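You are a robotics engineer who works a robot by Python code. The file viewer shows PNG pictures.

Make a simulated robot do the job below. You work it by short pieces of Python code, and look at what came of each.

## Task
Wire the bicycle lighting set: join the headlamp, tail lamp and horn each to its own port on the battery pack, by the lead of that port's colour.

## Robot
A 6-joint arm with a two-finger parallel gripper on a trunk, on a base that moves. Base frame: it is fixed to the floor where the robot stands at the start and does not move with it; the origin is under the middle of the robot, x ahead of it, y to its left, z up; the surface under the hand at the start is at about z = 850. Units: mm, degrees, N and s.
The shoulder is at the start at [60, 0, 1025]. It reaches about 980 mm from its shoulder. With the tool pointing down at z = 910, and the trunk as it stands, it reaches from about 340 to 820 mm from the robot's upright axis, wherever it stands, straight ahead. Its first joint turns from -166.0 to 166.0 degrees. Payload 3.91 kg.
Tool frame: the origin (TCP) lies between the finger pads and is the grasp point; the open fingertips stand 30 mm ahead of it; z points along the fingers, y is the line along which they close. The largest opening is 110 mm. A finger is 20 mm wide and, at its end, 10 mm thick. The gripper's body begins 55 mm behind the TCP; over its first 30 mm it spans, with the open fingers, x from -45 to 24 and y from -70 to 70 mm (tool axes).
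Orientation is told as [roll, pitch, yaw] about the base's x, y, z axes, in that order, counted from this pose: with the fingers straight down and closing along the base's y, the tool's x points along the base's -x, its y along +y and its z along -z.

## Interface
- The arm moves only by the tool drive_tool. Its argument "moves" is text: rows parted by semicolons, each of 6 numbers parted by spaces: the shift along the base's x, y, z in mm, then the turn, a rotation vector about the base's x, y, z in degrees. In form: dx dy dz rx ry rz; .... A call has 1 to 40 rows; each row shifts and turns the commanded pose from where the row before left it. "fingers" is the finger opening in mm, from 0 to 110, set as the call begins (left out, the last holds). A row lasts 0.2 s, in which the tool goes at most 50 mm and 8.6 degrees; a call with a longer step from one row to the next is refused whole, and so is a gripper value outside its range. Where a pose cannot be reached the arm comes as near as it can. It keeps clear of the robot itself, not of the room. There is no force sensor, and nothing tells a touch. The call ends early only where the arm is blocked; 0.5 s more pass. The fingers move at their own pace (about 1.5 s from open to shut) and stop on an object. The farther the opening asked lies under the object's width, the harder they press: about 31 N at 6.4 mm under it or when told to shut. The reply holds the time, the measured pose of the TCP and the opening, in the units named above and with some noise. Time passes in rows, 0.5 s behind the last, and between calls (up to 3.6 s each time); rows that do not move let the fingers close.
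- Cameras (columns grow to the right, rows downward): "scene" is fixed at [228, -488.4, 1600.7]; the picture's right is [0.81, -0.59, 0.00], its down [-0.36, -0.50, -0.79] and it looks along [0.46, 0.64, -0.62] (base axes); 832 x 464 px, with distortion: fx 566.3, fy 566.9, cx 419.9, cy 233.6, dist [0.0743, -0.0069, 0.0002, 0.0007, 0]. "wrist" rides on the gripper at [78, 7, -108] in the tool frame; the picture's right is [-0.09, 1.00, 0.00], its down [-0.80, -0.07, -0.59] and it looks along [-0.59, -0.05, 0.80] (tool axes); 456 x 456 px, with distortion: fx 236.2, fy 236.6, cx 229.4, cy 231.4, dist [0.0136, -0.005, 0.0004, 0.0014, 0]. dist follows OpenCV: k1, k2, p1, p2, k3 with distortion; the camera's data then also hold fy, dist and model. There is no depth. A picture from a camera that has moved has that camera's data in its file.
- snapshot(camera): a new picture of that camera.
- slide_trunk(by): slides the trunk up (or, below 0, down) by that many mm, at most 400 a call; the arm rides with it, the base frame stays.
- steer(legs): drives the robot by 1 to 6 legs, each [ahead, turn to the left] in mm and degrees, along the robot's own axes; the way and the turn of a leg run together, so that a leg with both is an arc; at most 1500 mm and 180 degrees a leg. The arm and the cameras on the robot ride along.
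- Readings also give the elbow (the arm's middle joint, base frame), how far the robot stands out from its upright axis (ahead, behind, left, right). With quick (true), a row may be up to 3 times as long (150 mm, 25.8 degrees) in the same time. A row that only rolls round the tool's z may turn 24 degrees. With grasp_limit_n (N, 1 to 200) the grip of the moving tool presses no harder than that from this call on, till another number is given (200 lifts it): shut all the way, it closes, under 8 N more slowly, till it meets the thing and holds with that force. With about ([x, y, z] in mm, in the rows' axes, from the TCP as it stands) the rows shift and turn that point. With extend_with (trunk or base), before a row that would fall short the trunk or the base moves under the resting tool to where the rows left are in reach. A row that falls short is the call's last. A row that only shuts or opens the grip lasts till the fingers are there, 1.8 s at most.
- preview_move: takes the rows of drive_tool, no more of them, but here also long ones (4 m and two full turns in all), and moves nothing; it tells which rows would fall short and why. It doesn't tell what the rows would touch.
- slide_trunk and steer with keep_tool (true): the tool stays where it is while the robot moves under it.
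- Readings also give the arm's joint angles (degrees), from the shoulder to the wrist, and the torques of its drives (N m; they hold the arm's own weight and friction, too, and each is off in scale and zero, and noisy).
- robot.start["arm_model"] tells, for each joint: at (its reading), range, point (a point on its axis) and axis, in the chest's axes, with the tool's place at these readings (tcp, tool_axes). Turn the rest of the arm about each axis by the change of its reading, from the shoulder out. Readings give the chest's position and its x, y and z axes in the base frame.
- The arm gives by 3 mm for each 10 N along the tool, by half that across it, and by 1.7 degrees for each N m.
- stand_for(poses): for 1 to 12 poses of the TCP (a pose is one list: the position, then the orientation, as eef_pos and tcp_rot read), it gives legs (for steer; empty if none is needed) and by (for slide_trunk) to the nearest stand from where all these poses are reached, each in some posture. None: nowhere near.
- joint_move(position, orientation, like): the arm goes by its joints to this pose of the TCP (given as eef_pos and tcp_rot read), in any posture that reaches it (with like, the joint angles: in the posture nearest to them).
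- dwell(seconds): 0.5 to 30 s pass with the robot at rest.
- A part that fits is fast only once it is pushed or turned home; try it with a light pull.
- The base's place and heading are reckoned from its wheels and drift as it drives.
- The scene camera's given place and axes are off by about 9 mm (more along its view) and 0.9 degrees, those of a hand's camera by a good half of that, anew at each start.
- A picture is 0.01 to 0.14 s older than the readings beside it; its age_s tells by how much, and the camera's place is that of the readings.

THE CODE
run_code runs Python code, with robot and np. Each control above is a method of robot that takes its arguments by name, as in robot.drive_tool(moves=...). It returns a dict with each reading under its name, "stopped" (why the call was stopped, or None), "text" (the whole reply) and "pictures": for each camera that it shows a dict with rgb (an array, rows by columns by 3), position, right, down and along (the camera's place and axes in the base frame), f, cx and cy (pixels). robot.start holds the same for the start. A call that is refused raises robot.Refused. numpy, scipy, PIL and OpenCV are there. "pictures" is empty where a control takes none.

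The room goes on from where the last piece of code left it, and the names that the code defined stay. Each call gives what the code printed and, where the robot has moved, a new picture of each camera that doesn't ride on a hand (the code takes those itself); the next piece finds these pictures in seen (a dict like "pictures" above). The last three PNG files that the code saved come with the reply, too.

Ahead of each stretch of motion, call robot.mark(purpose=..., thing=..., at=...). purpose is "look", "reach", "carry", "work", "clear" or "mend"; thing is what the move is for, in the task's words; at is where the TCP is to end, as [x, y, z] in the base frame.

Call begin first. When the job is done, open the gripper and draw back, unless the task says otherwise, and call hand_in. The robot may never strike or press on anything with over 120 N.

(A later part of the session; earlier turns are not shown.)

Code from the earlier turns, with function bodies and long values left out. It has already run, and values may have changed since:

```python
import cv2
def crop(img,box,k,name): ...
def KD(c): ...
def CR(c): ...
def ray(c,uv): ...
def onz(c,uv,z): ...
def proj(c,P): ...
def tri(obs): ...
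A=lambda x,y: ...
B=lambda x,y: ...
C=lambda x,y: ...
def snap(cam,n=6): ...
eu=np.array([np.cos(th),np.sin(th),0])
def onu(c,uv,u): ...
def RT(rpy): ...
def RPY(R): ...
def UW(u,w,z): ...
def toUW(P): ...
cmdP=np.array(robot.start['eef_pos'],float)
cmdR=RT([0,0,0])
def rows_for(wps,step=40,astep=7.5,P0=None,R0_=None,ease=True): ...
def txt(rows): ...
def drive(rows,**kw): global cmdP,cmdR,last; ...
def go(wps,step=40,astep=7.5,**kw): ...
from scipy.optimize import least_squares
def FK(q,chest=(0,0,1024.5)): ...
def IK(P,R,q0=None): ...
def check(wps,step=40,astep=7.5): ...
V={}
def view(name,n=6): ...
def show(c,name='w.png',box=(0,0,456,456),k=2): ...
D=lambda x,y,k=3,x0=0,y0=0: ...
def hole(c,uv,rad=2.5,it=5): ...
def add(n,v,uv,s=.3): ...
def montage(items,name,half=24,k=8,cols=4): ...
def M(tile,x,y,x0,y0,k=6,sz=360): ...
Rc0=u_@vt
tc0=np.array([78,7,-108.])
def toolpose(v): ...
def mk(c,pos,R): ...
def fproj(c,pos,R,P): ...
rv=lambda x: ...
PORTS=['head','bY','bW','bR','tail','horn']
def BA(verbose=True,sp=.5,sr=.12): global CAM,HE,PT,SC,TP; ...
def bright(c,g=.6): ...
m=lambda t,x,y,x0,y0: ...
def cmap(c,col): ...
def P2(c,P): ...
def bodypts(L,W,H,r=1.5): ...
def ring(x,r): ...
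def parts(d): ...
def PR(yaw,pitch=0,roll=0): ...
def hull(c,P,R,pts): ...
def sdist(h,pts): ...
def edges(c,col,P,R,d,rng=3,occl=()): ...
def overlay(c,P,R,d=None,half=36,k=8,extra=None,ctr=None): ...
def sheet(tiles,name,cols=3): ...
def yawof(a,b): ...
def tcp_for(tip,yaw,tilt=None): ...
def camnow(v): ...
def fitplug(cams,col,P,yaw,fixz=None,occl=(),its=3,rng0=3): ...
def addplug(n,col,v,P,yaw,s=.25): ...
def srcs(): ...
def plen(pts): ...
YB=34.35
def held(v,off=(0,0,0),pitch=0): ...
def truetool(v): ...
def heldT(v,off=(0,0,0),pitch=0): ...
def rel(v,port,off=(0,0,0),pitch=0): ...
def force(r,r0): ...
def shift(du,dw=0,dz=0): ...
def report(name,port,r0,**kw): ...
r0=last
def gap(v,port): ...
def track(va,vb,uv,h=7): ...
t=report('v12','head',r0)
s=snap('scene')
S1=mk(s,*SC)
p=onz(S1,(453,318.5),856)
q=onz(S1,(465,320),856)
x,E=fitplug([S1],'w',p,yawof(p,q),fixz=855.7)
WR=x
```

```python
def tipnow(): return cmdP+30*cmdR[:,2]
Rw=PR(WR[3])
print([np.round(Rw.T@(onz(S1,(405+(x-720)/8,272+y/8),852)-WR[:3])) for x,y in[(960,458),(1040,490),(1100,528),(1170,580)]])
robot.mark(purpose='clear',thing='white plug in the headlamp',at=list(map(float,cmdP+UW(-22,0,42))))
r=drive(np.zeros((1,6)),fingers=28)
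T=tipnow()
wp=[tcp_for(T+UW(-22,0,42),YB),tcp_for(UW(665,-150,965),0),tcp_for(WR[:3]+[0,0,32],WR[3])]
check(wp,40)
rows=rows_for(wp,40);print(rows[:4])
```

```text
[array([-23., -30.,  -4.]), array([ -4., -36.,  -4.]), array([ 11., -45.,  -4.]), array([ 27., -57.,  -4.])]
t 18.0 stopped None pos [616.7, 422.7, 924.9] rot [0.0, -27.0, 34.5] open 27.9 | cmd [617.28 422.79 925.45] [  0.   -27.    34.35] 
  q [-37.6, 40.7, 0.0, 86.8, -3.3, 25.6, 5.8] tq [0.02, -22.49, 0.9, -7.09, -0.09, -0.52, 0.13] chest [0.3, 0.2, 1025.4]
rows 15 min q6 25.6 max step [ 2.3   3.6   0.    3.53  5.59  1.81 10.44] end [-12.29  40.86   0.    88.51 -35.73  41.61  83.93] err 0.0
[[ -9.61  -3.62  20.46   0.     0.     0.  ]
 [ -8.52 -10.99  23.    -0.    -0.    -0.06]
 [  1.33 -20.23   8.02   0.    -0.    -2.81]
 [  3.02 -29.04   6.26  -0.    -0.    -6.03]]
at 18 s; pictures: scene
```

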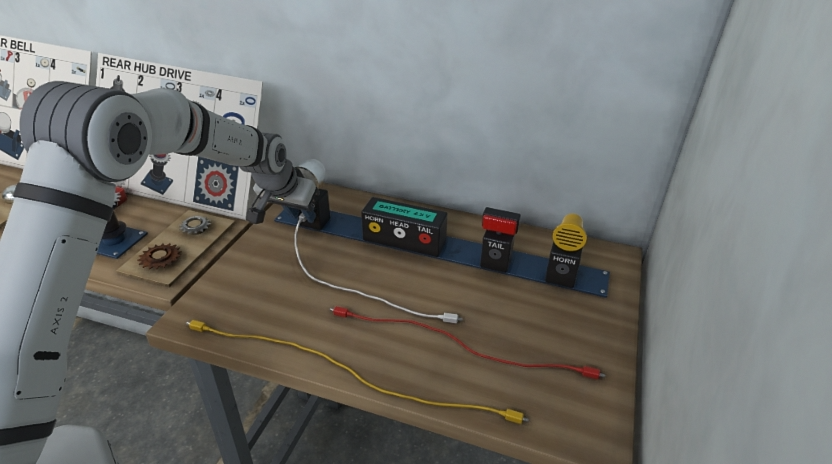

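```python
r=go(wp[:1],step=25)
c=view('v13');c13=camnow('v13')
RB=PR(34.38)
t1=overlay(c13,PT['head']-eu*12.25,RB,half=45)
P,rpy=tcp_for(WR[:3],WR[3])
robot.mark(purpose='reach',thing='white lead, second plug',at=list(map(float,P)))
r=go(wp[1:],step=40)
c=view('v14');c14=camnow('v14')
x,E=fitplug([c14],'w',WR[:3],WR[3],fixz=855.7,rng0=4,its=4)
x2,_=fitplug([c14,S1],'w',x[:3],x[3])
sheet([t1,overlay(c14,x[:3],PR(x[3]),half=45,extra=E[0])],'a.png',2);show(c,k=3,box=(0,0,456,300))
```

```text
t 18.9 stopped None pos [600.8, 409.4, 967.2] rot [0.0, -27.0, 34.5] open 27.9 | cmd [599.13 410.36 967.45] [  0.   -27.    34.35] 
  q [-37.6, 34.8, 0.0, 90.3, -3.0, 28.0, 5.4] tq [0.32, -21.19, 0.89, -7.91, -0.01, -0.38, 0.09] chest [0.4, 0.2, 1025.4]
v13 cam in tool [  78.79    9.13 -109.51] [-0.59 -0.05  0.8 ] [-0.09  1.    0.  ]
t 21.5 stopped None pos [712.2, 60.1, 915.5] rot [-0.3, -26.8, -46.3] open 27.9 | cmd [710.7   60.37 914.43] [  0.   -27.   -46.38] 
  q [-12.2, 40.9, 0.0, 88.3, -35.5, 41.8, 83.5] tq [0.88, -22.49, 1.04, -6.82, -0.32, -0.1, 0.09] chest [-0.8, 0.3, 1024.9]
v14 cam in tool [  80.11    4.38 -110.4 ] [-0.59 -0.05  0.8 ] [-0.09  1.   -0.  ]
plug [721.77  49.68 855.7  -45.81] rms 0.22 n 76
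plug [721.82  49.58 855.48 -45.92] rms 0.3 n 106
at 21 s; pictures: scene, a.png, w.png
```

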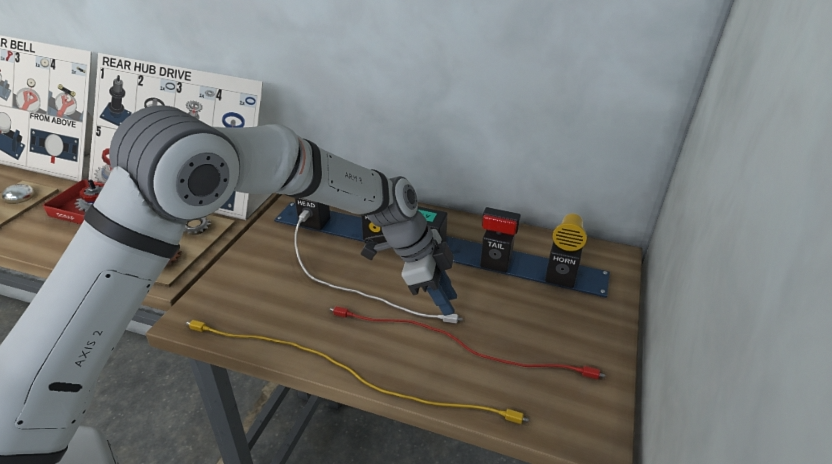

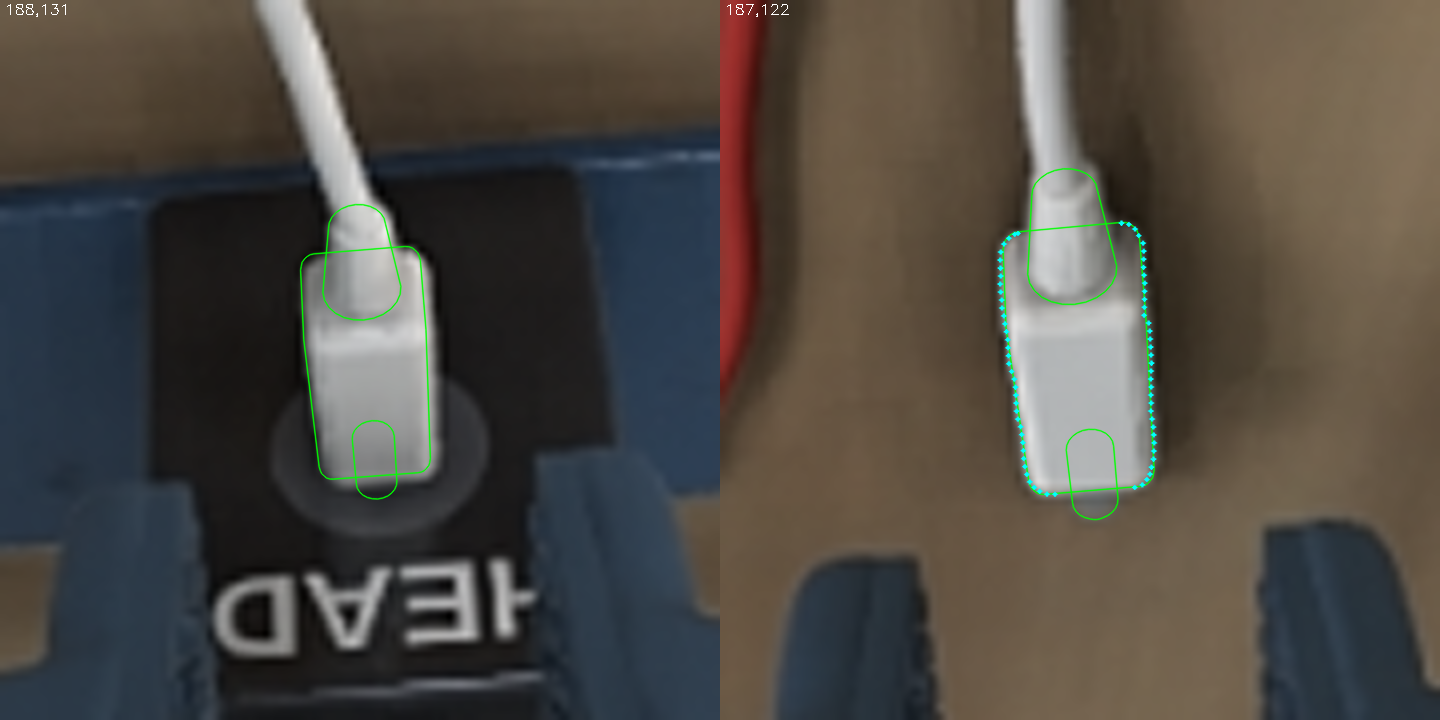

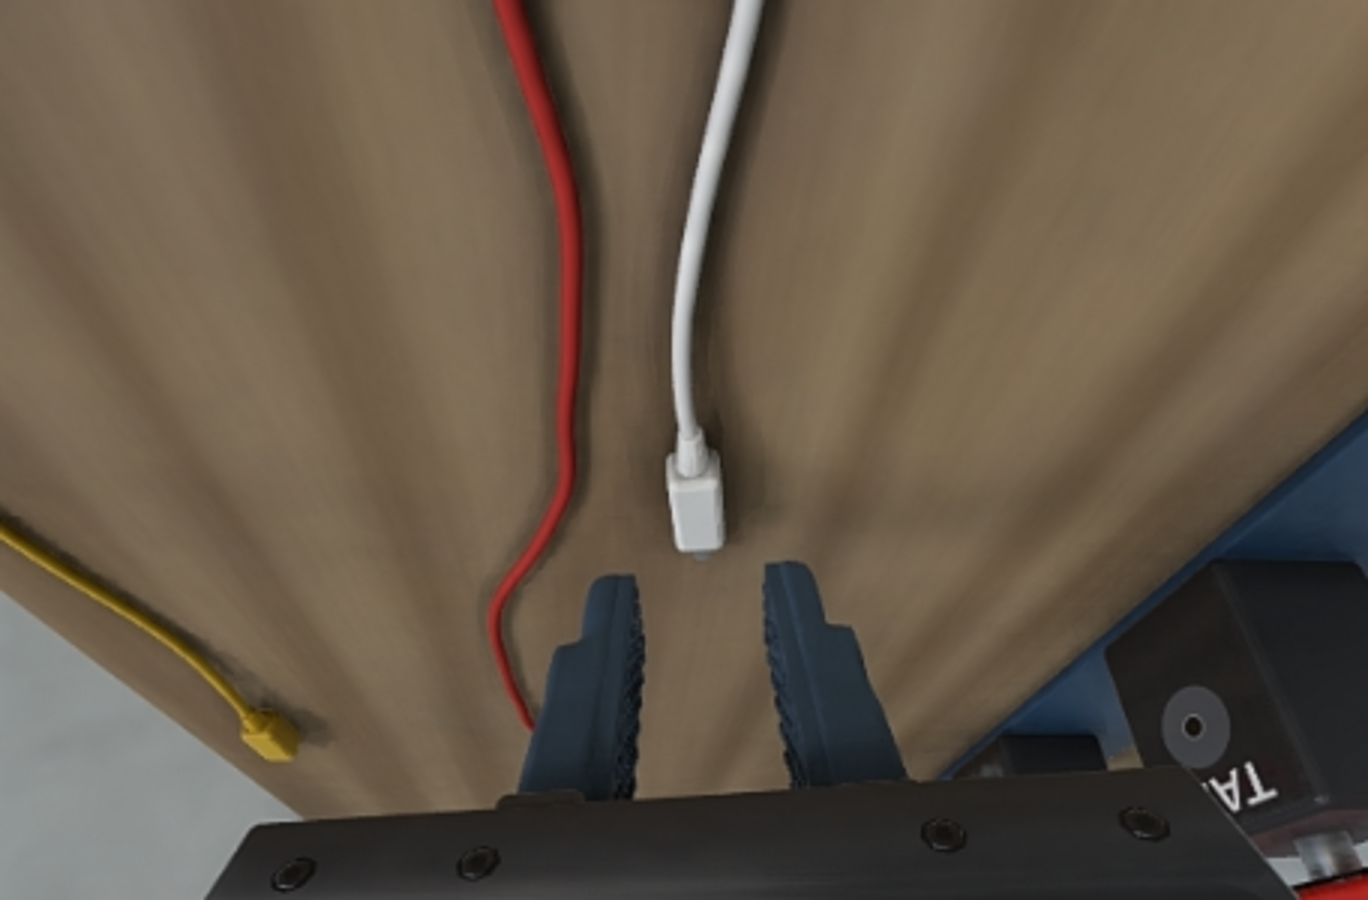

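```python
V['S1']=s
def addS(n,col,img,P,yaw,sg=.25):
    c=mk(img,*SC);x,E=fitplug([c],col,P,yaw,fixz=855.7,its=4);add(n,'S',P2(c,x[:3]),sg);return x
addS('wR','w',s,WR[:3],WR[3]);del V['S1']
addplug('wR','w','v14',x[:3],x[3])
add('tail','v14',hole(V['v14'],D(1193,726),4.2),.25)
BA(False);print({n:toUW(PT[n]) for n in PORTS},PT['wR'],'true-cmd',truetool('v14')[0]-V['v14']['cmd'][0])
def grasp(P,yaw,v,tag):
    e=truetool(v)[0]-V[v]['cmd'][0]
    Q,rpy=tcp_for(np.r_[P[:2],855.6]-e*[1,1,.5],yaw)
    go([(Q,rpy)],step=10);view(tag+'o');co=camnow(tag+'o')
    t1=overlay(co,*held(tag+'o'),half=45)
    drive(np.zeros((1,6)),fingers=0);view(tag+'c');cc=camnow(tag+'c')
    sheet([t1,overlay(cc,*held(tag+'c'),half=45)],'a.png',2)
grasp(PT['wR'],-45.9,'v14','g2')
```

```text
plug [720.09  50.52 855.7  -46.32] rms 0.13 n 32
plug [721.32  50.17 856.3  -45.84] rms 0.22 n 76
cost 21.8 n 92 HE [ 3.97 -4.36 -6.66 -0.48 -0.13 -0.4 ] +- [0.37 0.39 0.42 0.09 0.11 0.11] 
scene [10.53 -5.38  4.21  0.03 -0.84 -0.49]
{'head': array([776.39,   0.13, 898.72]), 'bY': array([ 776.36, -154.6 ,  898.75]), 'bW': array([ 776.34, -209.51,  898.76]), 'bR': array([ 776.37, -264.55,  898.78]), 'tail': array([ 776.37, -409.37,  898.74]), 'horn': array([ 776.44, -539.12,  898.7 ])} [721.15  50.16 855.81] true-cmd [0.47 0.1  0.45]
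t 22.8 stopped None pos [712.2, 58.5, 881.9] rot [-0.1, -26.8, -45.6] open 27.9 | cmd [711.21  59.84 882.1 ] [ -0.  -27.  -45.9] 
  q [-12.2, 43.5, 0.0, 89.3, -38.1, 38.6, 86.3] tq [0.64, -23.46, 0.96, -6.61, -0.39, -0.1, 0.08] chest [-0.6, 0.4, 1024.9]
g2o cam in tool [  79.63    6.32 -110.71] [-0.59 -0.05  0.8 ] [-0.09  1.    0.  ]
t 23.5 stopped None pos [712.3, 58.5, 881.7] rot [-0.1, -26.8, -45.6] open 11.9 | cmd [711.21  59.84 882.1 ] [ -0.  -27.  -45.9] 
  q [-12.1, 43.6, 0.0, 89.3, -38.1, 38.6, 86.3] tq [0.23, -23.0, 0.71, -6.76, -0.31, -0.05, 0.1] chest [-0.6, 0.3, 1024.8]
g2c cam in tool [  79.57    6.25 -110.67] [-0.59 -0.05  0.8 ] [-0.09  1.    0.  ]
at 24 s; pictures: scene, a.png
```

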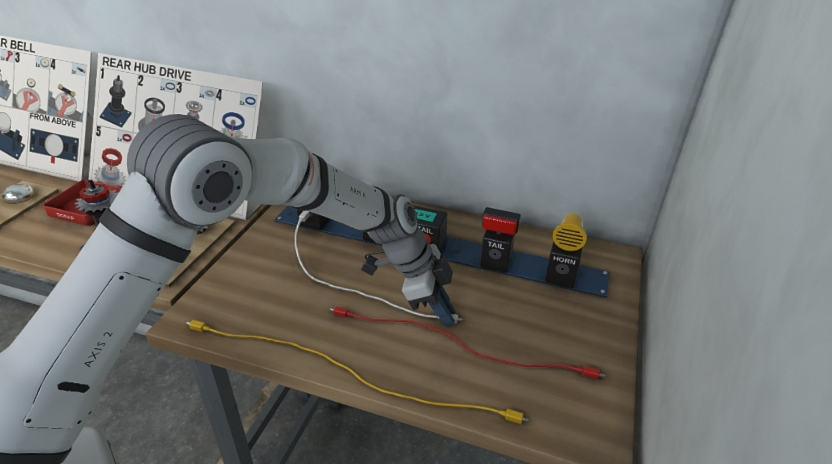

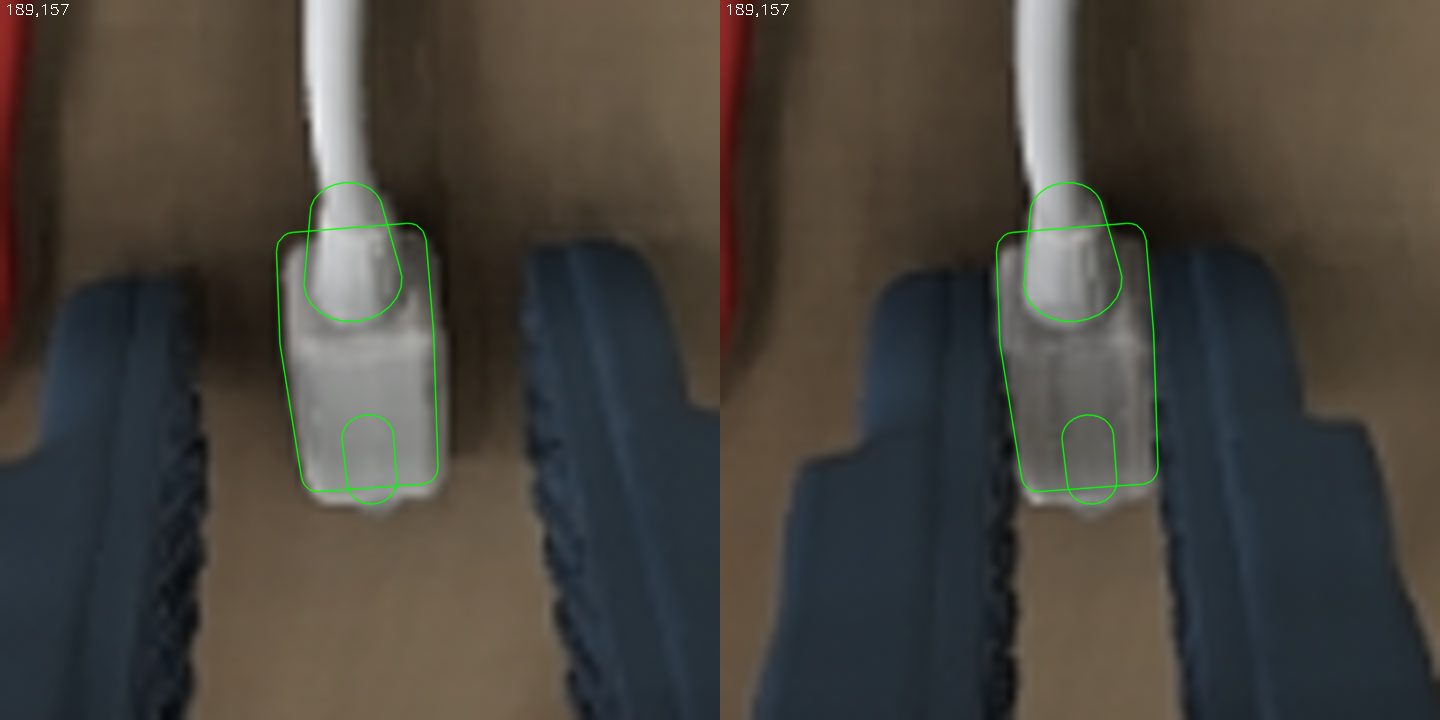

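```python
YB=34.38
T=tipnow()
wp=[tcp_for(T+UW(6,6,38),-42),tcp_for(UW(678,-265,922),10),tcp_for(PT['bW']-eu*40-[0,0,.6],YB)]
check(wp,30)
robot.mark(purpose='carry',thing='white lead to the battery HEAD port',at=list(map(float,wp[-1][0])))
r=go(wp,step=30)
c=view('v15');c15=camnow('v15');show(c,k=3,box=(0,0,456,300))
sheet([overlay(c15,*held('v15',(0,0,.7)),extra=[P2(c15,PT['bW'])],half=45,k=10)],'a.png',1)
```

```text
rows 13 min q6 23.9 max step [ 0.86  2.74  0.    3.39  7.7   3.08 13.47] end [-17.57  40.76  -0.    86.78  16.55  27.44 -29.85] err 0.0
t 26.6 stopped None pos [715.6, 235.1, 925.2] rot [-0.2, -27.0, 34.6] open 11.8 | cmd [714.69 235.45 924.89] [  0.   -27.    34.38] 
  q [-17.5, 40.7, 0.0, 86.8, 16.4, 27.5, -30.0] tq [0.6, -22.65, 0.96, -7.16, 0.22, -0.5, 0.06] chest [-0.5, 0.4, 1024.9]
v15 cam in tool [  79.26    7.89 -111.01] [-0.59 -0.05  0.8 ] [-0.09  1.    0.  ]
at 27 s; pictures: scene, w.png, a.png
```

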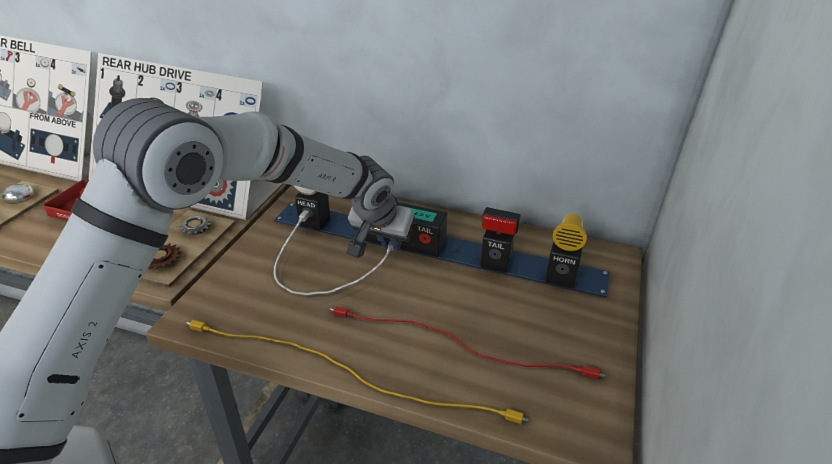

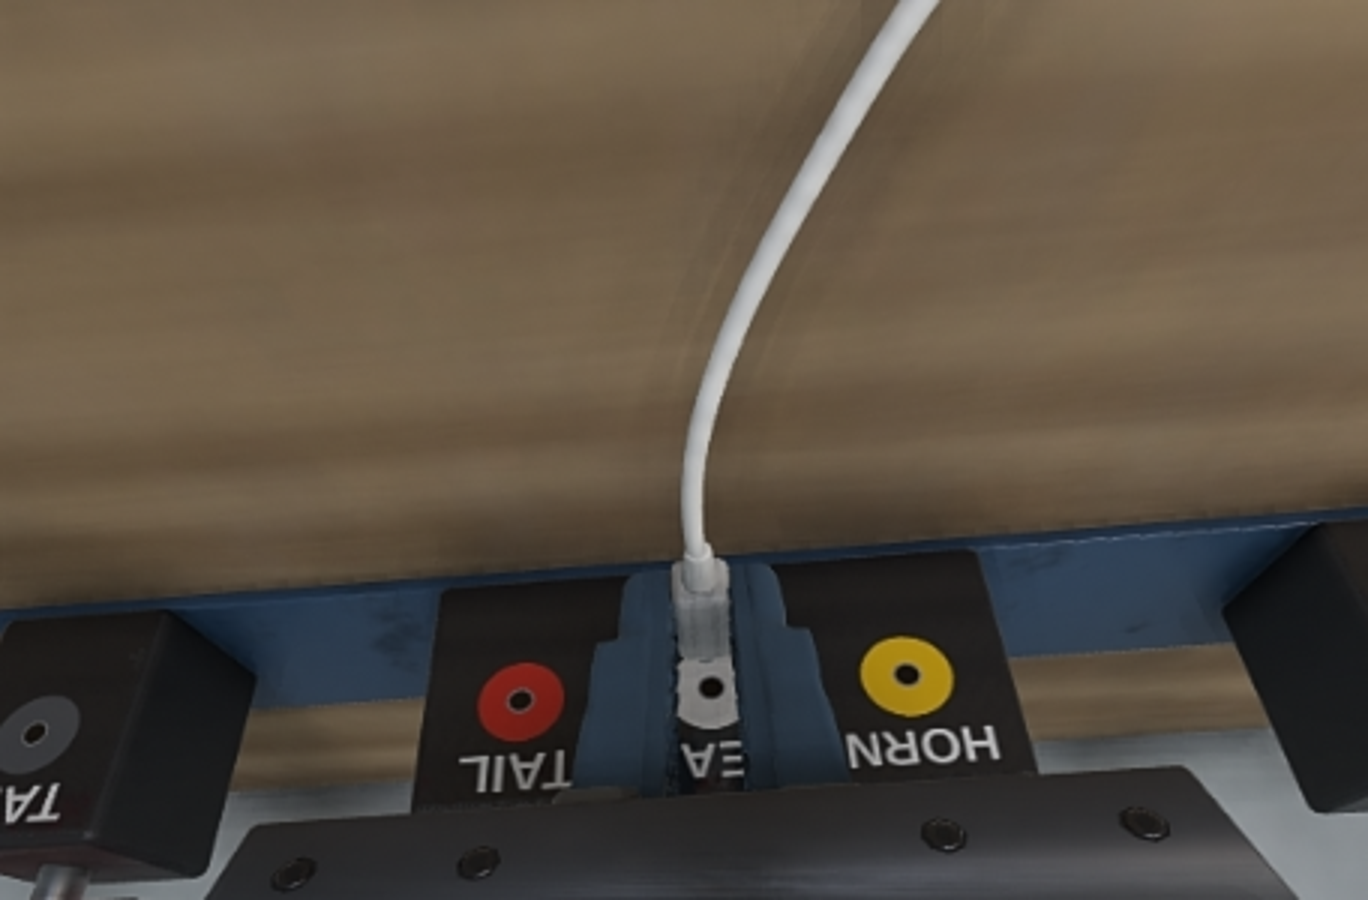

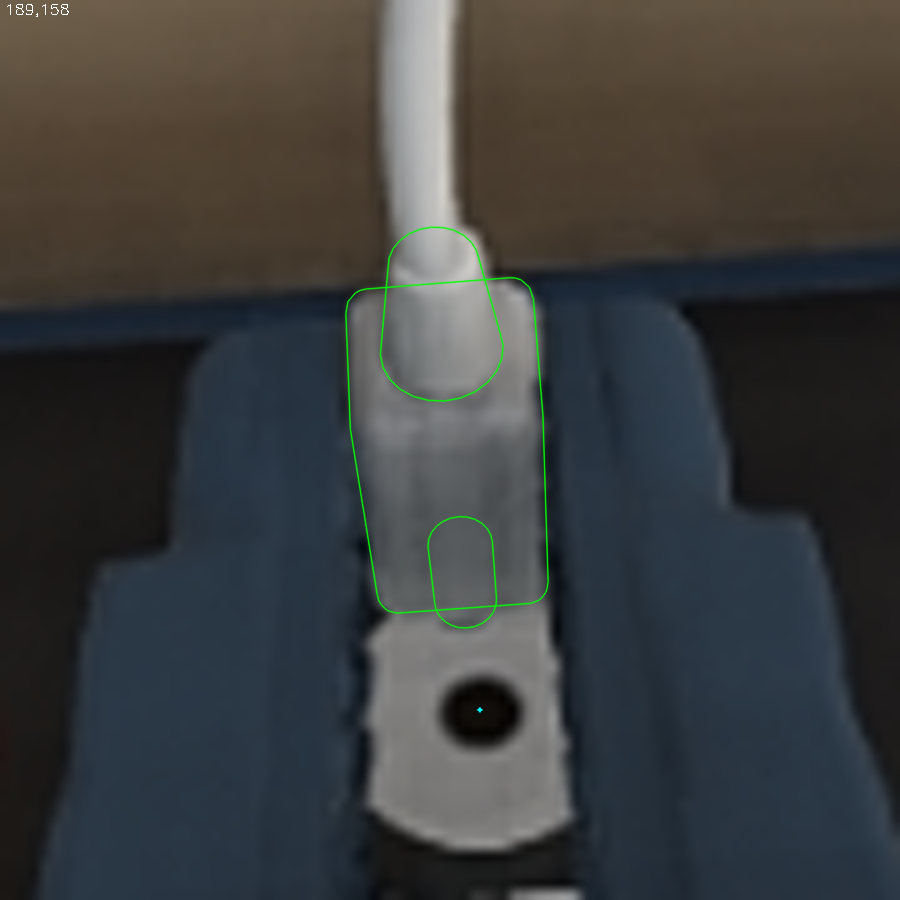

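```python
for n,uv,rr in[('bW',D(711,687),5.2),('bY',D(906,675),5),('bR',D(521,700),4.6),('tail',D(35,733),4.4)]: add(n,'v15',hole(V['v15'],uv,rr),.2)
BA(False);print({n:toUW(PT[n]) for n in PORTS})
d=rel('v15','bW',(0,0,.85))
def gap(v,port):
    c=V[v];Rg=CR(c)@Rc0.T;Pc=c['position']-Rg@tc0-np.array([-1.5,1.6,1.4]);Pr=np.array(c['rd']['eef_pos'])
    a,b=toUW(PT[port]-(Pc+30*Rg[:,2])),toUW(PT[port]-(Pr+30*Rg[:,2]))
    print(v,'port-tip by cam',a,'by reading',b);return (a[0]+b[0])/2
def insert(d,port,tag,what,over=8):
    global r0
    r0=last;tot=d[0]-12.25
    robot.mark(purpose='work',thing=what,at=list(map(float,cmdP+UW(tot,d[1],d[2]))))
    a=tot-1.5-10
    drive(np.array([shift(a*.45,d[1],d[2]),shift(a*.55),shift(4),shift(3),shift(3)]))
    t=[report(tag+'a',port,r0)];g=gap(tag+'a',port)
    if g<19.8:
        drive(np.array([shift(2.5),shift(2.5),shift(2.5),shift(over+1.5-7.5)]))
        t.append(report(tag+'b',port,r0));gap(tag+'b',port)
    sheet(t,'a.png',2)
gap('v15','bW')
insert(d,'bW','i2','push white plug into the battery HEAD port')
```

```text
cost 22.9 n 100 HE [ 4.14 -4.4  -6.85 -0.48 -0.14 -0.42] +- [0.35 0.37 0.4  0.08 0.1  0.1 ] 
scene [ 9.79 -5.79  4.58  0.02 -0.88 -0.49]
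{'head': array([776.48,   0.25, 898.75]), 'bY': array([ 776.56, -154.62,  898.79]), 'bW': array([ 776.61, -209.52,  898.78]), 'bR': array([ 776.73, -264.51,  898.78]), 'tail': array([ 776.91, -409.48,  898.74]), 'horn': array([ 777.04, -539.4 ,  898.72])}
port from plug centre (u,w,z) [40.47  0.52 -0.41] plug rpy [-0.16  0.09 34.51] true-cmd [-0.16 -0.5   0.2 ]
v15 port-tip by cam [42.    1.96 -0.19] by reading [39.76  0.82  0.33]
t 27.9 stopped None pos [733.0, 248.2, 925.3] rot [-0.1, -26.4, 34.5] open 11.8 | cmd [736.44 250.98 924.48] [  0.   -27.    34.38] 
  q [-18.2, 43.8, 0.0, 80.8, 14.0, 30.6, -26.8] tq [-1.57, -24.24, 0.9, -10.66, 0.49, -2.09, 0.12] chest [-0.6, -0.1, 1024.7]
i2a cam in tool [  78.01    8.61 -109.52] [-0.59 -0.05  0.8 ] [-0.09  1.    0.  ]
reading-cmd [-4.41 -0.35  0.82] force [8.39 0.55 0.83] cam-cmd [-5.12  1.38  2.12] rot [-0.41  0.48  0.12]
i2a port-tip by cam [18.62  0.25  0.45] by reading [18.25 -0.18  0.36]
t 28.9 stopped None pos [737.8, 251.4, 925.5] rot [-0.2, -25.9, 34.6] open 11.8 | cmd [744.28 256.35 924.48] [  0.   -27.    34.38] 
  q [-18.4, 44.9, 0.0, 78.6, 12.8, 32.4, -25.6] tq [-3.13, -25.34, 0.86, -14.45, 1.28, -3.97, 0.09] chest [-2.9, -0.8, 1024.9]
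i2b cam in tool [  78.45    7.85 -109.71] [-0.59 -0.05  0.81] [-0.09  1.   -0.  ]
reading-cmd [-8.14 -0.42  1.02] force [18.4   0.82  0.98] cam-cmd [-9.52  0.84  1.9 ] rot [-0.76  1.07  0.25]
i2b port-tip by cam [13.85  0.74  0.84] by reading [12.81 -0.16  0.32]
at 29 s; pictures: scene, a.png
```

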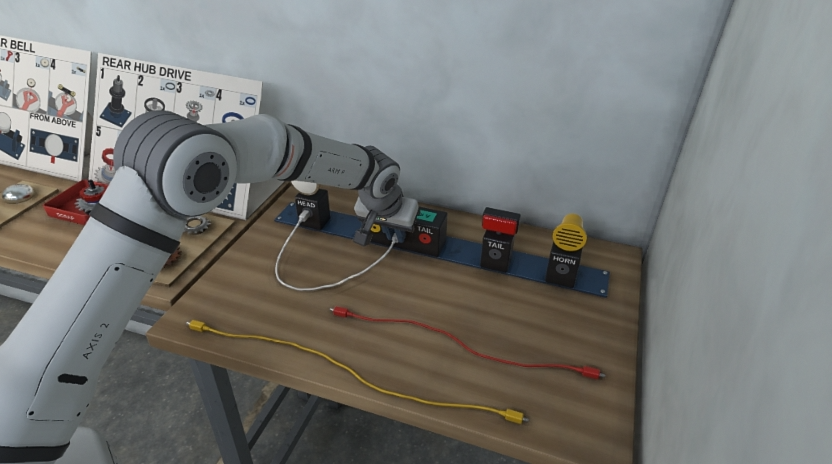

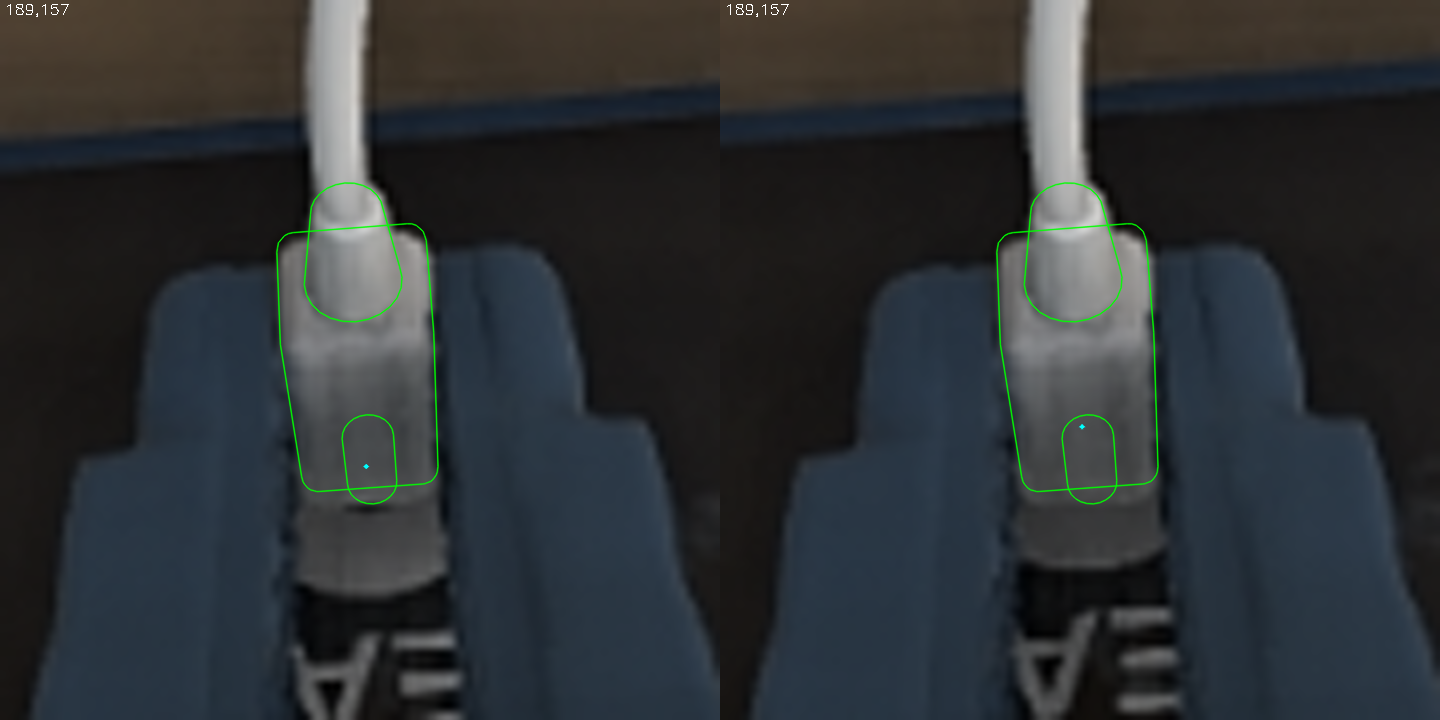

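```python
def pnp(v,ns):
    cc=camnow(v);c=V[v];obs=[(PT[n],np.array(hole(c,P2(cc,PT[n]),5.2))) for n in ns]
    P0=np.array(c['rd']['eef_pos']);Rg=CR(c)@Rc0.T
    def f(x):
        R=rv(x[3:])@Rg;P=P0+x[:3]
        return np.r_[np.concatenate([(fproj(c,P+R@HE[0],R@HE[1],Q)-uv)/.2 for Q,uv in obs]),x[:3]/1.5,x[3:]/.08]
    s=least_squares(f,np.zeros(6));R=rv(s.x[3:])@Rg;return P0+s.x[:3]+30*R[:,2],s.fun[:-6]*.2
for v in('v15','i2a','i2b'):
    T,res=pnp(v,['bY','bR']);print(v,toUW(PT['bW']-T),res)
for v in('v10','v11','v12'):
    T,res=pnp(v,['bY']);print(v,toUW(PT['head']-T),res)
for v in('v9','v10','v11','v12','i2a','i2b'): print(v,V[v]['img'][215:236,234:238].mean((1,2)).round().astype(int))
```

```text
v15 [40.54  0.56  0.41] [ 0.02  0.01 -0.02 -0.01]
i2a [18.5  -0.22  0.65] [ 0. -0. -0. -0.]
i2b [13.92 -0.13  0.34] [ 0.01 -0.07 -0.02  0.06]
v10 [12.92 -0.05 -0.46] [-0.   -0.01]
v11 [12.97  0.04 -0.5 ] [-0.   -0.01]
v12 [12.73 -0.04 -0.36] [-0.   -0.01]
v9 [72 70 71 45 18 12 13 14 15 20 21 23 25 27 28 17 17 18 16 21 51]
v10 [62 62 58 33 16 18 18 18 18 21 20 18 13 14 14 14 21 43 42 40 35]
v11 [66 64 60 33 15 18 18 18 19 21 21 18 14 14 14 14 25 45 42 40 38]
v12 [60 60 56 31 15 16 17 17 17 20 19 18 14 13 14 14 14 41 47 43 39]
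i2a [74 77 82 83 81 33 57 61 64 66 68 72 76 78 80 83 49 16 18 18 17]
i2b [73 74 79 74 69 56 57 57 58 59 61 62 69 23 14 16 16 16 39 54 46]
at 29 s; pictures: none, as the robot has not moved
```

```python
r=drive(np.array([shift(-4),shift(-4.5),shift(-2.5)]))
t=report('i2c','bW',r0)
T,res=pnp('i2c',['bY','bR']);print(toUW(PT['bW']-T),V['i2c']['img'][215:236,234:238].mean((1,2)).round().astype(int))
s=snap('scene');S1=mk(s,*SC)
RL,E=fitplug([S1],'r',PT['rL'],126.3,fixz=855.7);print(PT['rL'])
```

```text
t 29.8 stopped None pos [736.8, 249.2, 923.8] rot [-0.2, -27.2, 34.6] open 11.8 | cmd [735.21 250.13 924.48] [  0.   -27.    34.38] 
  q [-18.3, 43.9, 0.0, 80.8, 14.5, 29.8, -27.3] tq [0.27, -23.42, 0.99, -5.98, 0.03, 0.36, 0.06] chest [0.9, 0.2, 1024.6]
i2c cam in tool [  77.16    9.96 -109.63] [-0.59 -0.05  0.8 ] [-0.09  1.    0.  ]
reading-cmd [ 0.79 -1.67 -0.68] force [-4.86  1.37  1.84] cam-cmd [0.76 1.34 1.09] rot [-0.   -0.22  0.12]
[14.09 -0.16  0.79] [73 76 80 77 72 55 57 57 58 60 61 64 70 64 14 15 17 17 17 62 52]
plug [568.07 179.82 855.7  127.74] rms 0.14 n 33
[567.85 180.2  855.65]
at 30 s; pictures: scene
```

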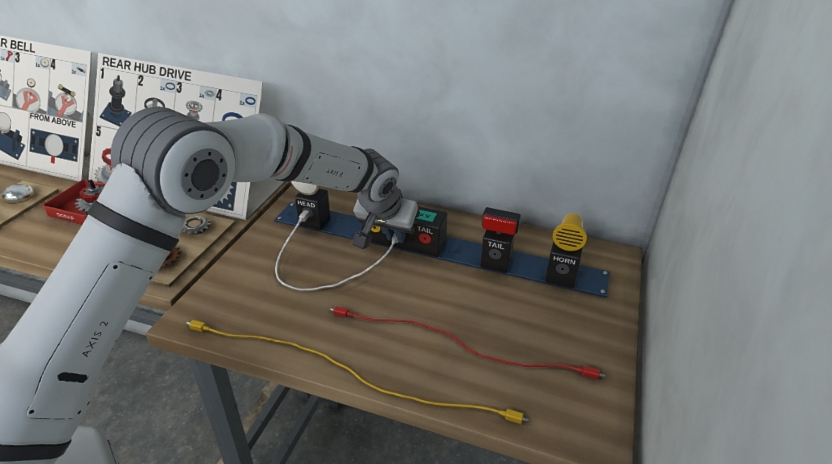

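```python
def release(what,tag,port):
    robot.mark(purpose='clear',thing=what,at=list(map(float,cmdP+UW(-22,0,42))))
    drive(np.zeros((1,6)),fingers=28)
    go([tcp_for(tipnow()+UW(-22,0,42),YB)],step=25)
    view(tag);return overlay(camnow(tag),PT[port]-eu*12.25,RB,half=45)
t1=release('white plug in the battery','v16','bW')
wp=[tcp_for(UW(645,-195,945),78),tcp_for(PT['rL']+[0,0,32],126.4)]
check(wp,35)
robot.mark(purpose='reach',thing='red lead, left plug',at=list(map(float,tcp_for(PT['rL'],126.4)[0])))
r=go(wp,step=35)
c=view('v17');cc=camnow('v17')
x,E=fitplug([cc],'r',PT['rL'],126.4,fixz=855.7,rng0=4,its=4)
sheet([t1,overlay(cc,x[:3],PR(x[3]),half=45,extra=E[0])],'a.png',2);show(c,k=3,box=(0,0,456,300))
```

```text
t 30.7 stopped None pos [735.8, 250.0, 923.5] rot [-0.2, -27.2, 34.6] open 27.7 | cmd [735.21 250.13 924.48] [  0.   -27.    34.38] 
  q [-18.3, 43.7, 0.0, 81.2, 14.7, 29.5, -27.4] tq [0.36, -23.61, 0.88, -7.75, 0.15, -0.41, 0.13] chest [0.4, 0.1, 1024.6]
t 31.6 stopped None pos [716.9, 237.2, 967.6] rot [-0.2, -27.2, 34.6] open 27.7 | cmd [717.05 237.7  966.48] [ -0.   -27.    34.38] 
  q [-17.7, 37.9, 0.0, 84.8, 14.2, 31.8, -27.2] tq [0.09, -22.43, 0.7, -7.88, 0.03, -0.34, 0.13] chest [0.5, 0.1, 1024.6]
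v16 cam in tool [  79.48    8.66 -108.68] [-0.59 -0.05  0.8 ] [-0.09  1.   -0.  ]
rows 13 min q6 31.8 max step [ 1.62  1.62  0.    2.6   6.18  3.73 13.62] end [  -9.39   38.32   -0.     93.41   26.75   63.95 -132.26] err 0.0
t 34.6 stopped None pos [575.4, 168.3, 913.9] rot [-0.3, -27.2, 126.9] open 27.7 | cmd [575.93 169.24 914.39] [  0.  -27.  126.4] 
  q [-9.3, 38.3, 0.0, 93.5, 26.9, 64.0, -132.9] tq [0.44, -21.1, 0.8, -6.76, 0.38, 0.26, 0.13] chest [0.5, 0.1, 1024.7]
v17 cam in tool [  73.29    6.75 -108.31] [-0.59 -0.05  0.8 ] [-0.09  1.   -0.  ]
plug [567.57 179.64 855.7  127.14] rms 0.2 n 76
at 35 s; pictures: scene, a.png, w.png
```

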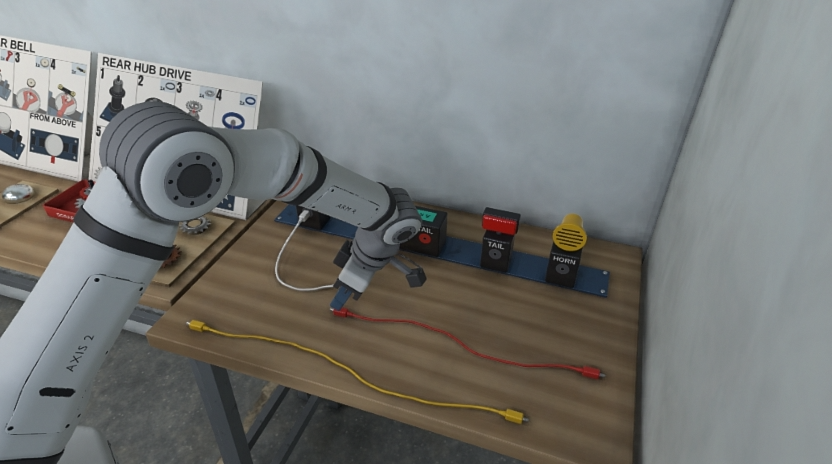

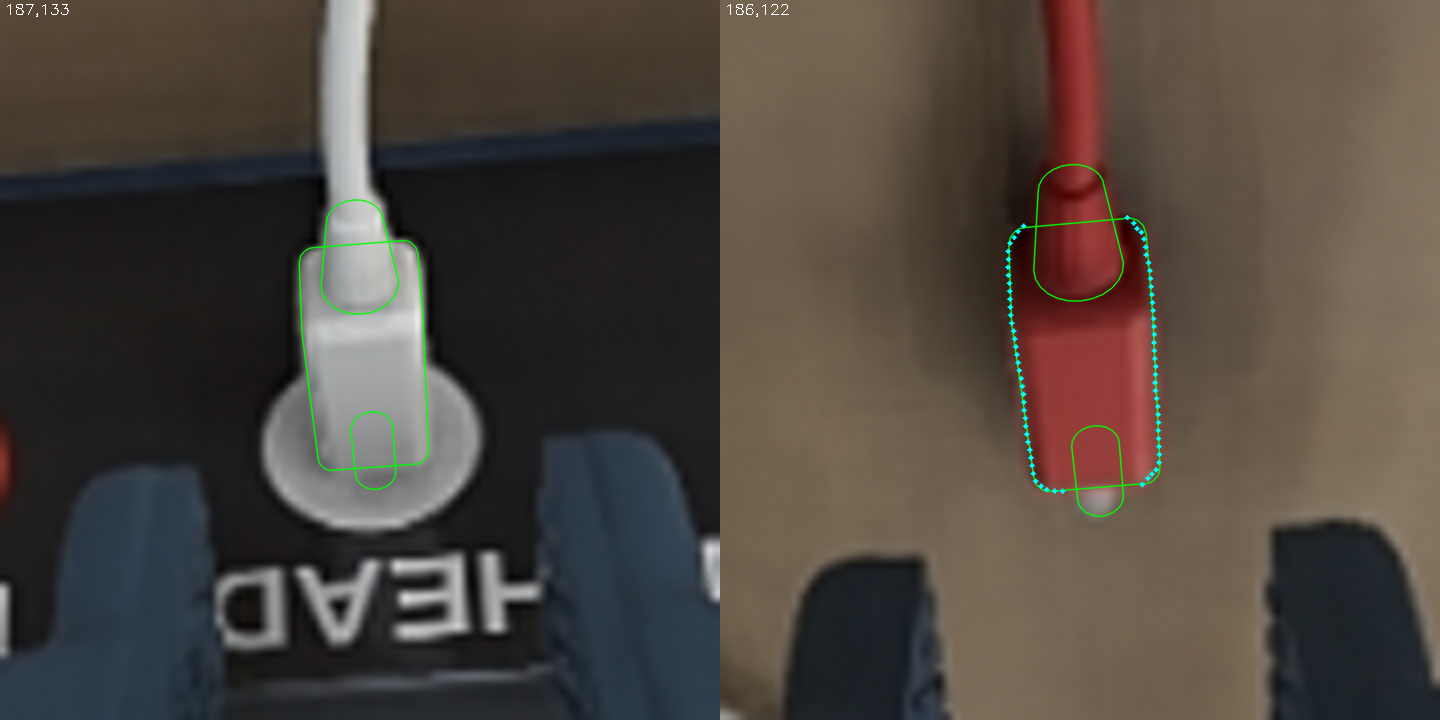

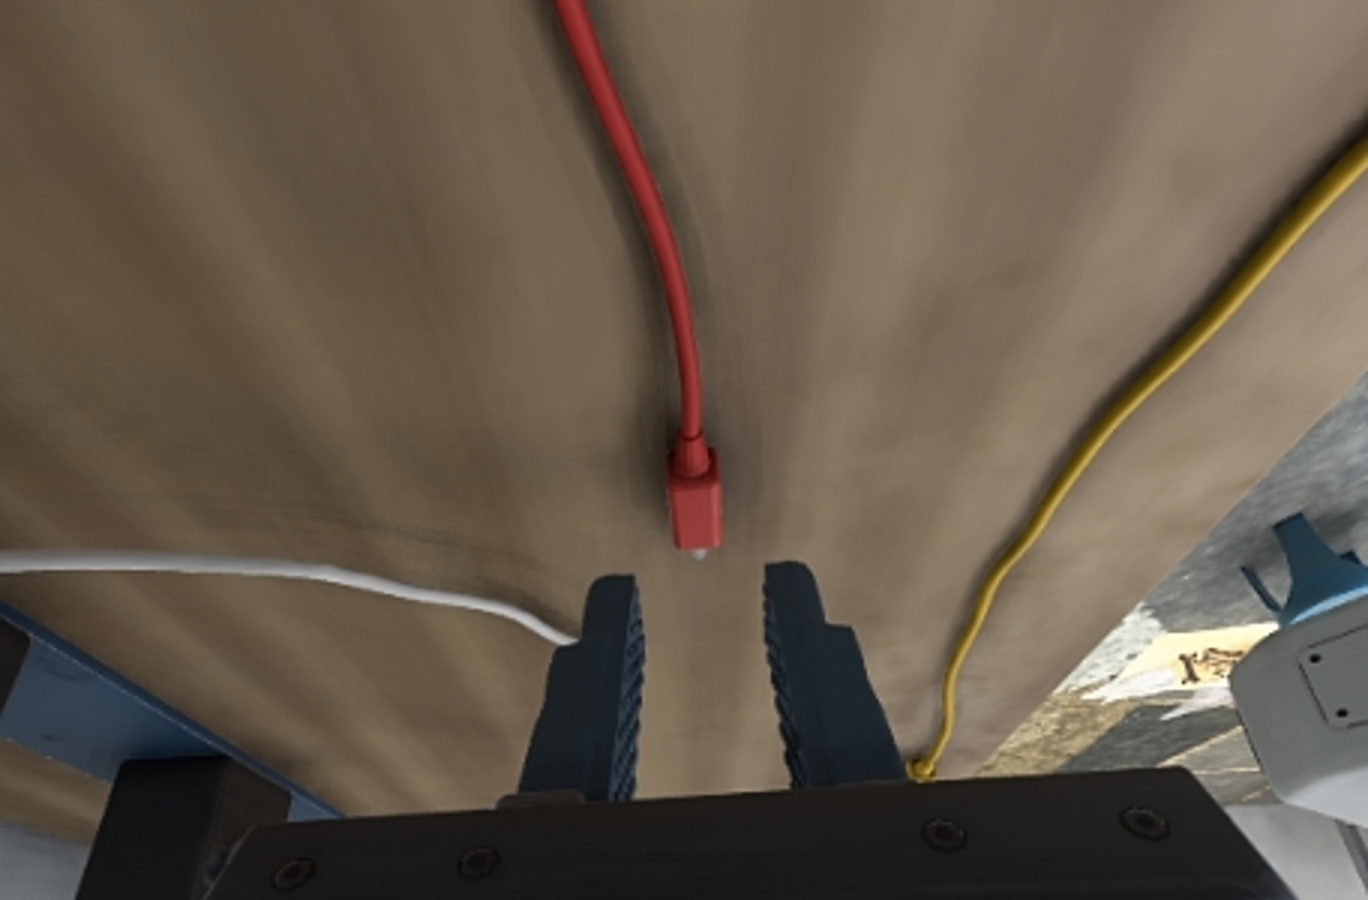

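```python
def grasp(P,yaw,v,tag,col):
    e=toolpose(v)[0]-V[v]['cmd'][0]
    Q,rpy=tcp_for(np.r_[P[:2],855.7]-e*[1,1,.5],yaw)
    go([(Q,rpy)],step=10);view(tag+'o');co=camnow(tag+'o')
    xx,_=fitplug([co],col,P,yaw,fixz=855.7)
    Pp,Rp=held(tag+'o');print('plug in hand before closing',Rp.T@(xx[:3]-Pp))
    t1=overlay(co,Pp,Rp,half=45)
    drive(np.zeros((1,6)),fingers=0);view(tag+'c');cc=camnow(tag+'c')
    sheet([t1,overlay(cc,*held(tag+'c'),half=45)],'a.png',2)
grasp(x[:3],126.6,'v17','g3','r')
```

```text
t 35.8 stopped None pos [576.6, 168.4, 882.7] rot [-0.3, -27.2, 126.7] open 27.7 | cmd [575.95 169.18 882.55] [  0.  -27.  126.6] 
  q [-9.2, 41.2, 0.0, 94.2, 27.8, 60.9, -134.6] tq [0.33, -22.12, 0.84, -5.86, 0.25, 0.34, 0.15] chest [0.4, 0.1, 1024.7]
g3o cam in tool [  76.66    8.31 -107.91] [-0.59 -0.05  0.8 ] [-0.09  1.   -0.  ]
plug [567.16 181.46 855.7  126.7 ] rms 0.19 n 76
plug in hand before closing [ 1.93 -0.26 -0.23]
t 36.5 stopped None pos [575.3, 168.4, 881.5] rot [-0.3, -27.2, 126.7] open 11.8 | cmd [575.95 169.18 882.55] [  0.  -27.  126.6] 
  q [-9.3, 41.1, 0.0, 94.3, 27.8, 60.8, -134.6] tq [0.45, -21.6, 0.94, -6.03, 0.31, 0.35, 0.12] chest [0.4, 0.1, 1024.6]
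g3c cam in tool [  75.21    7.51 -108.74] [-0.59 -0.05  0.8 ] [-0.09  1.   -0.  ]
at 37 s; pictures: scene, a.png
```

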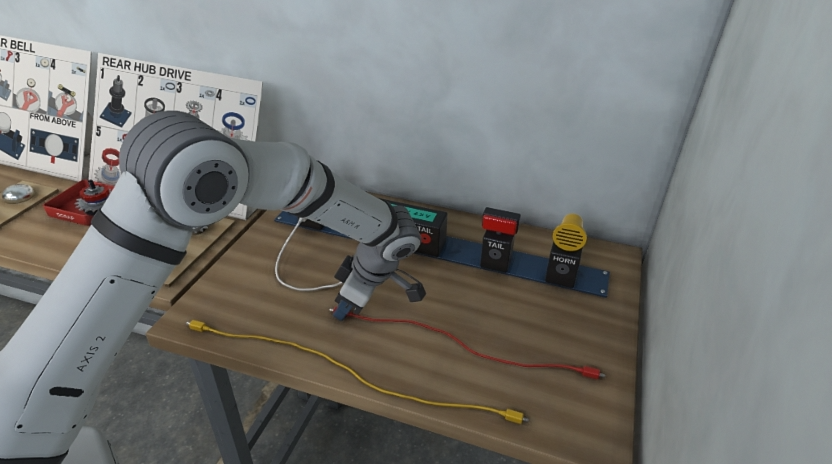

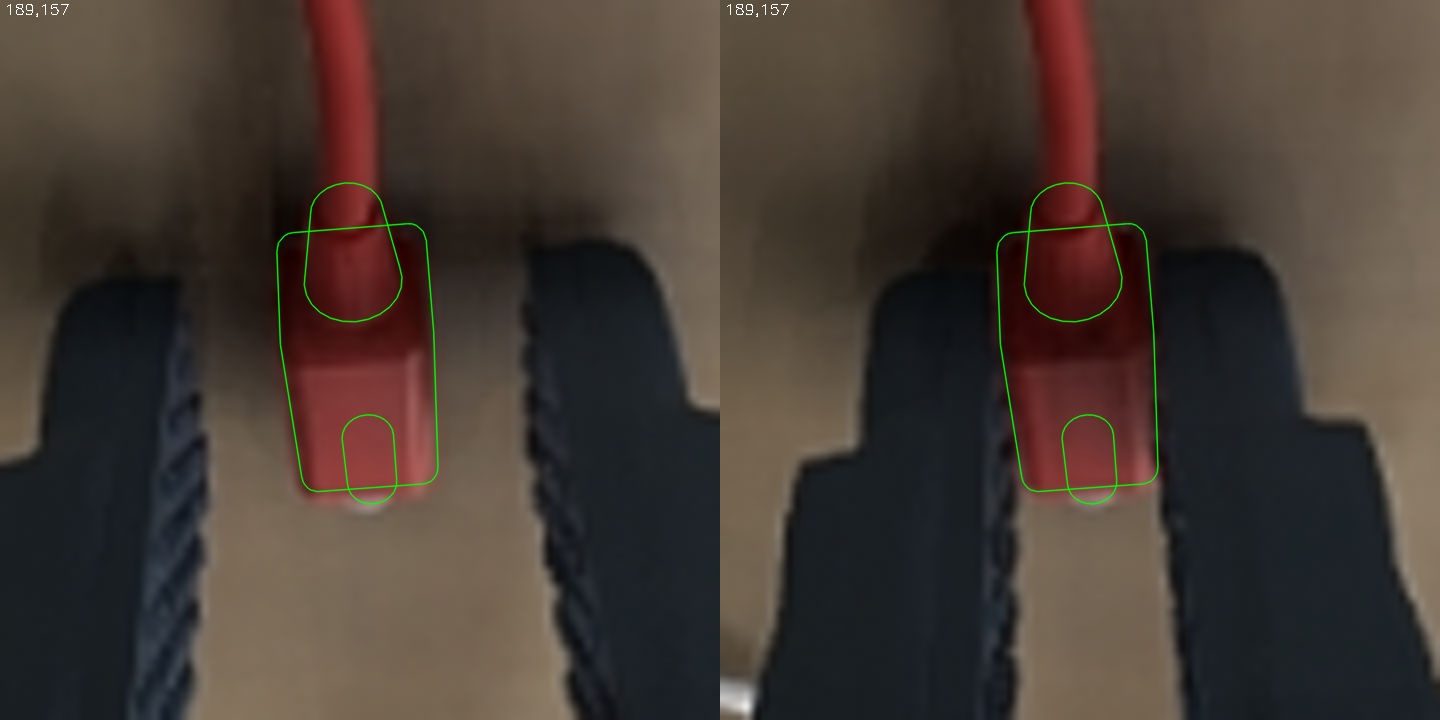

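```python
T=tipnow()
wp=[tcp_for(T+UW(10,-6,38),121),tcp_for(UW(665,-245,925),68),tcp_for(PT['bR']-eu*41-[0,0,.4],YB)]
check(wp,30)
robot.mark(purpose='carry',thing='red lead to the battery TAIL port',at=list(map(float,wp[-1][0])))
r=go(wp,step=30)
c=view('v18');cc=camnow('v18');show(c,k=3,box=(0,0,456,300))
sheet([overlay(cc,*held('v18',(.8,0,.4)),extra=[P2(cc,PT['bR'])],half=45,k=10)],'a.png',1)
```

```text
rows 14 min q6 30.6 max step [ 1.54  1.87  0.    2.02  5.03  3.56 12.24] end [-12.71  43.     0.    82.44  19.2   30.64 -36.18] err 0.0
t 39.8 stopped None pos [744.1, 188.0, 923.8] rot [0.0, -27.5, 34.5] open 11.7 | cmd [745.25 189.72 925.11] [  0.   -27.    34.38] 
  q [-12.6, 42.8, 0.0, 83.0, 20.0, 29.9, -37.1] tq [0.31, -23.89, 0.9, -7.33, 0.09, -0.46, 0.09] chest [1.0, -0.4, 1024.8]
v18 cam in tool [  76.03    9.16 -109.93] [-0.59 -0.05  0.81] [-0.09  1.    0.  ]
at 40 s; pictures: scene, w.png, a.png
```

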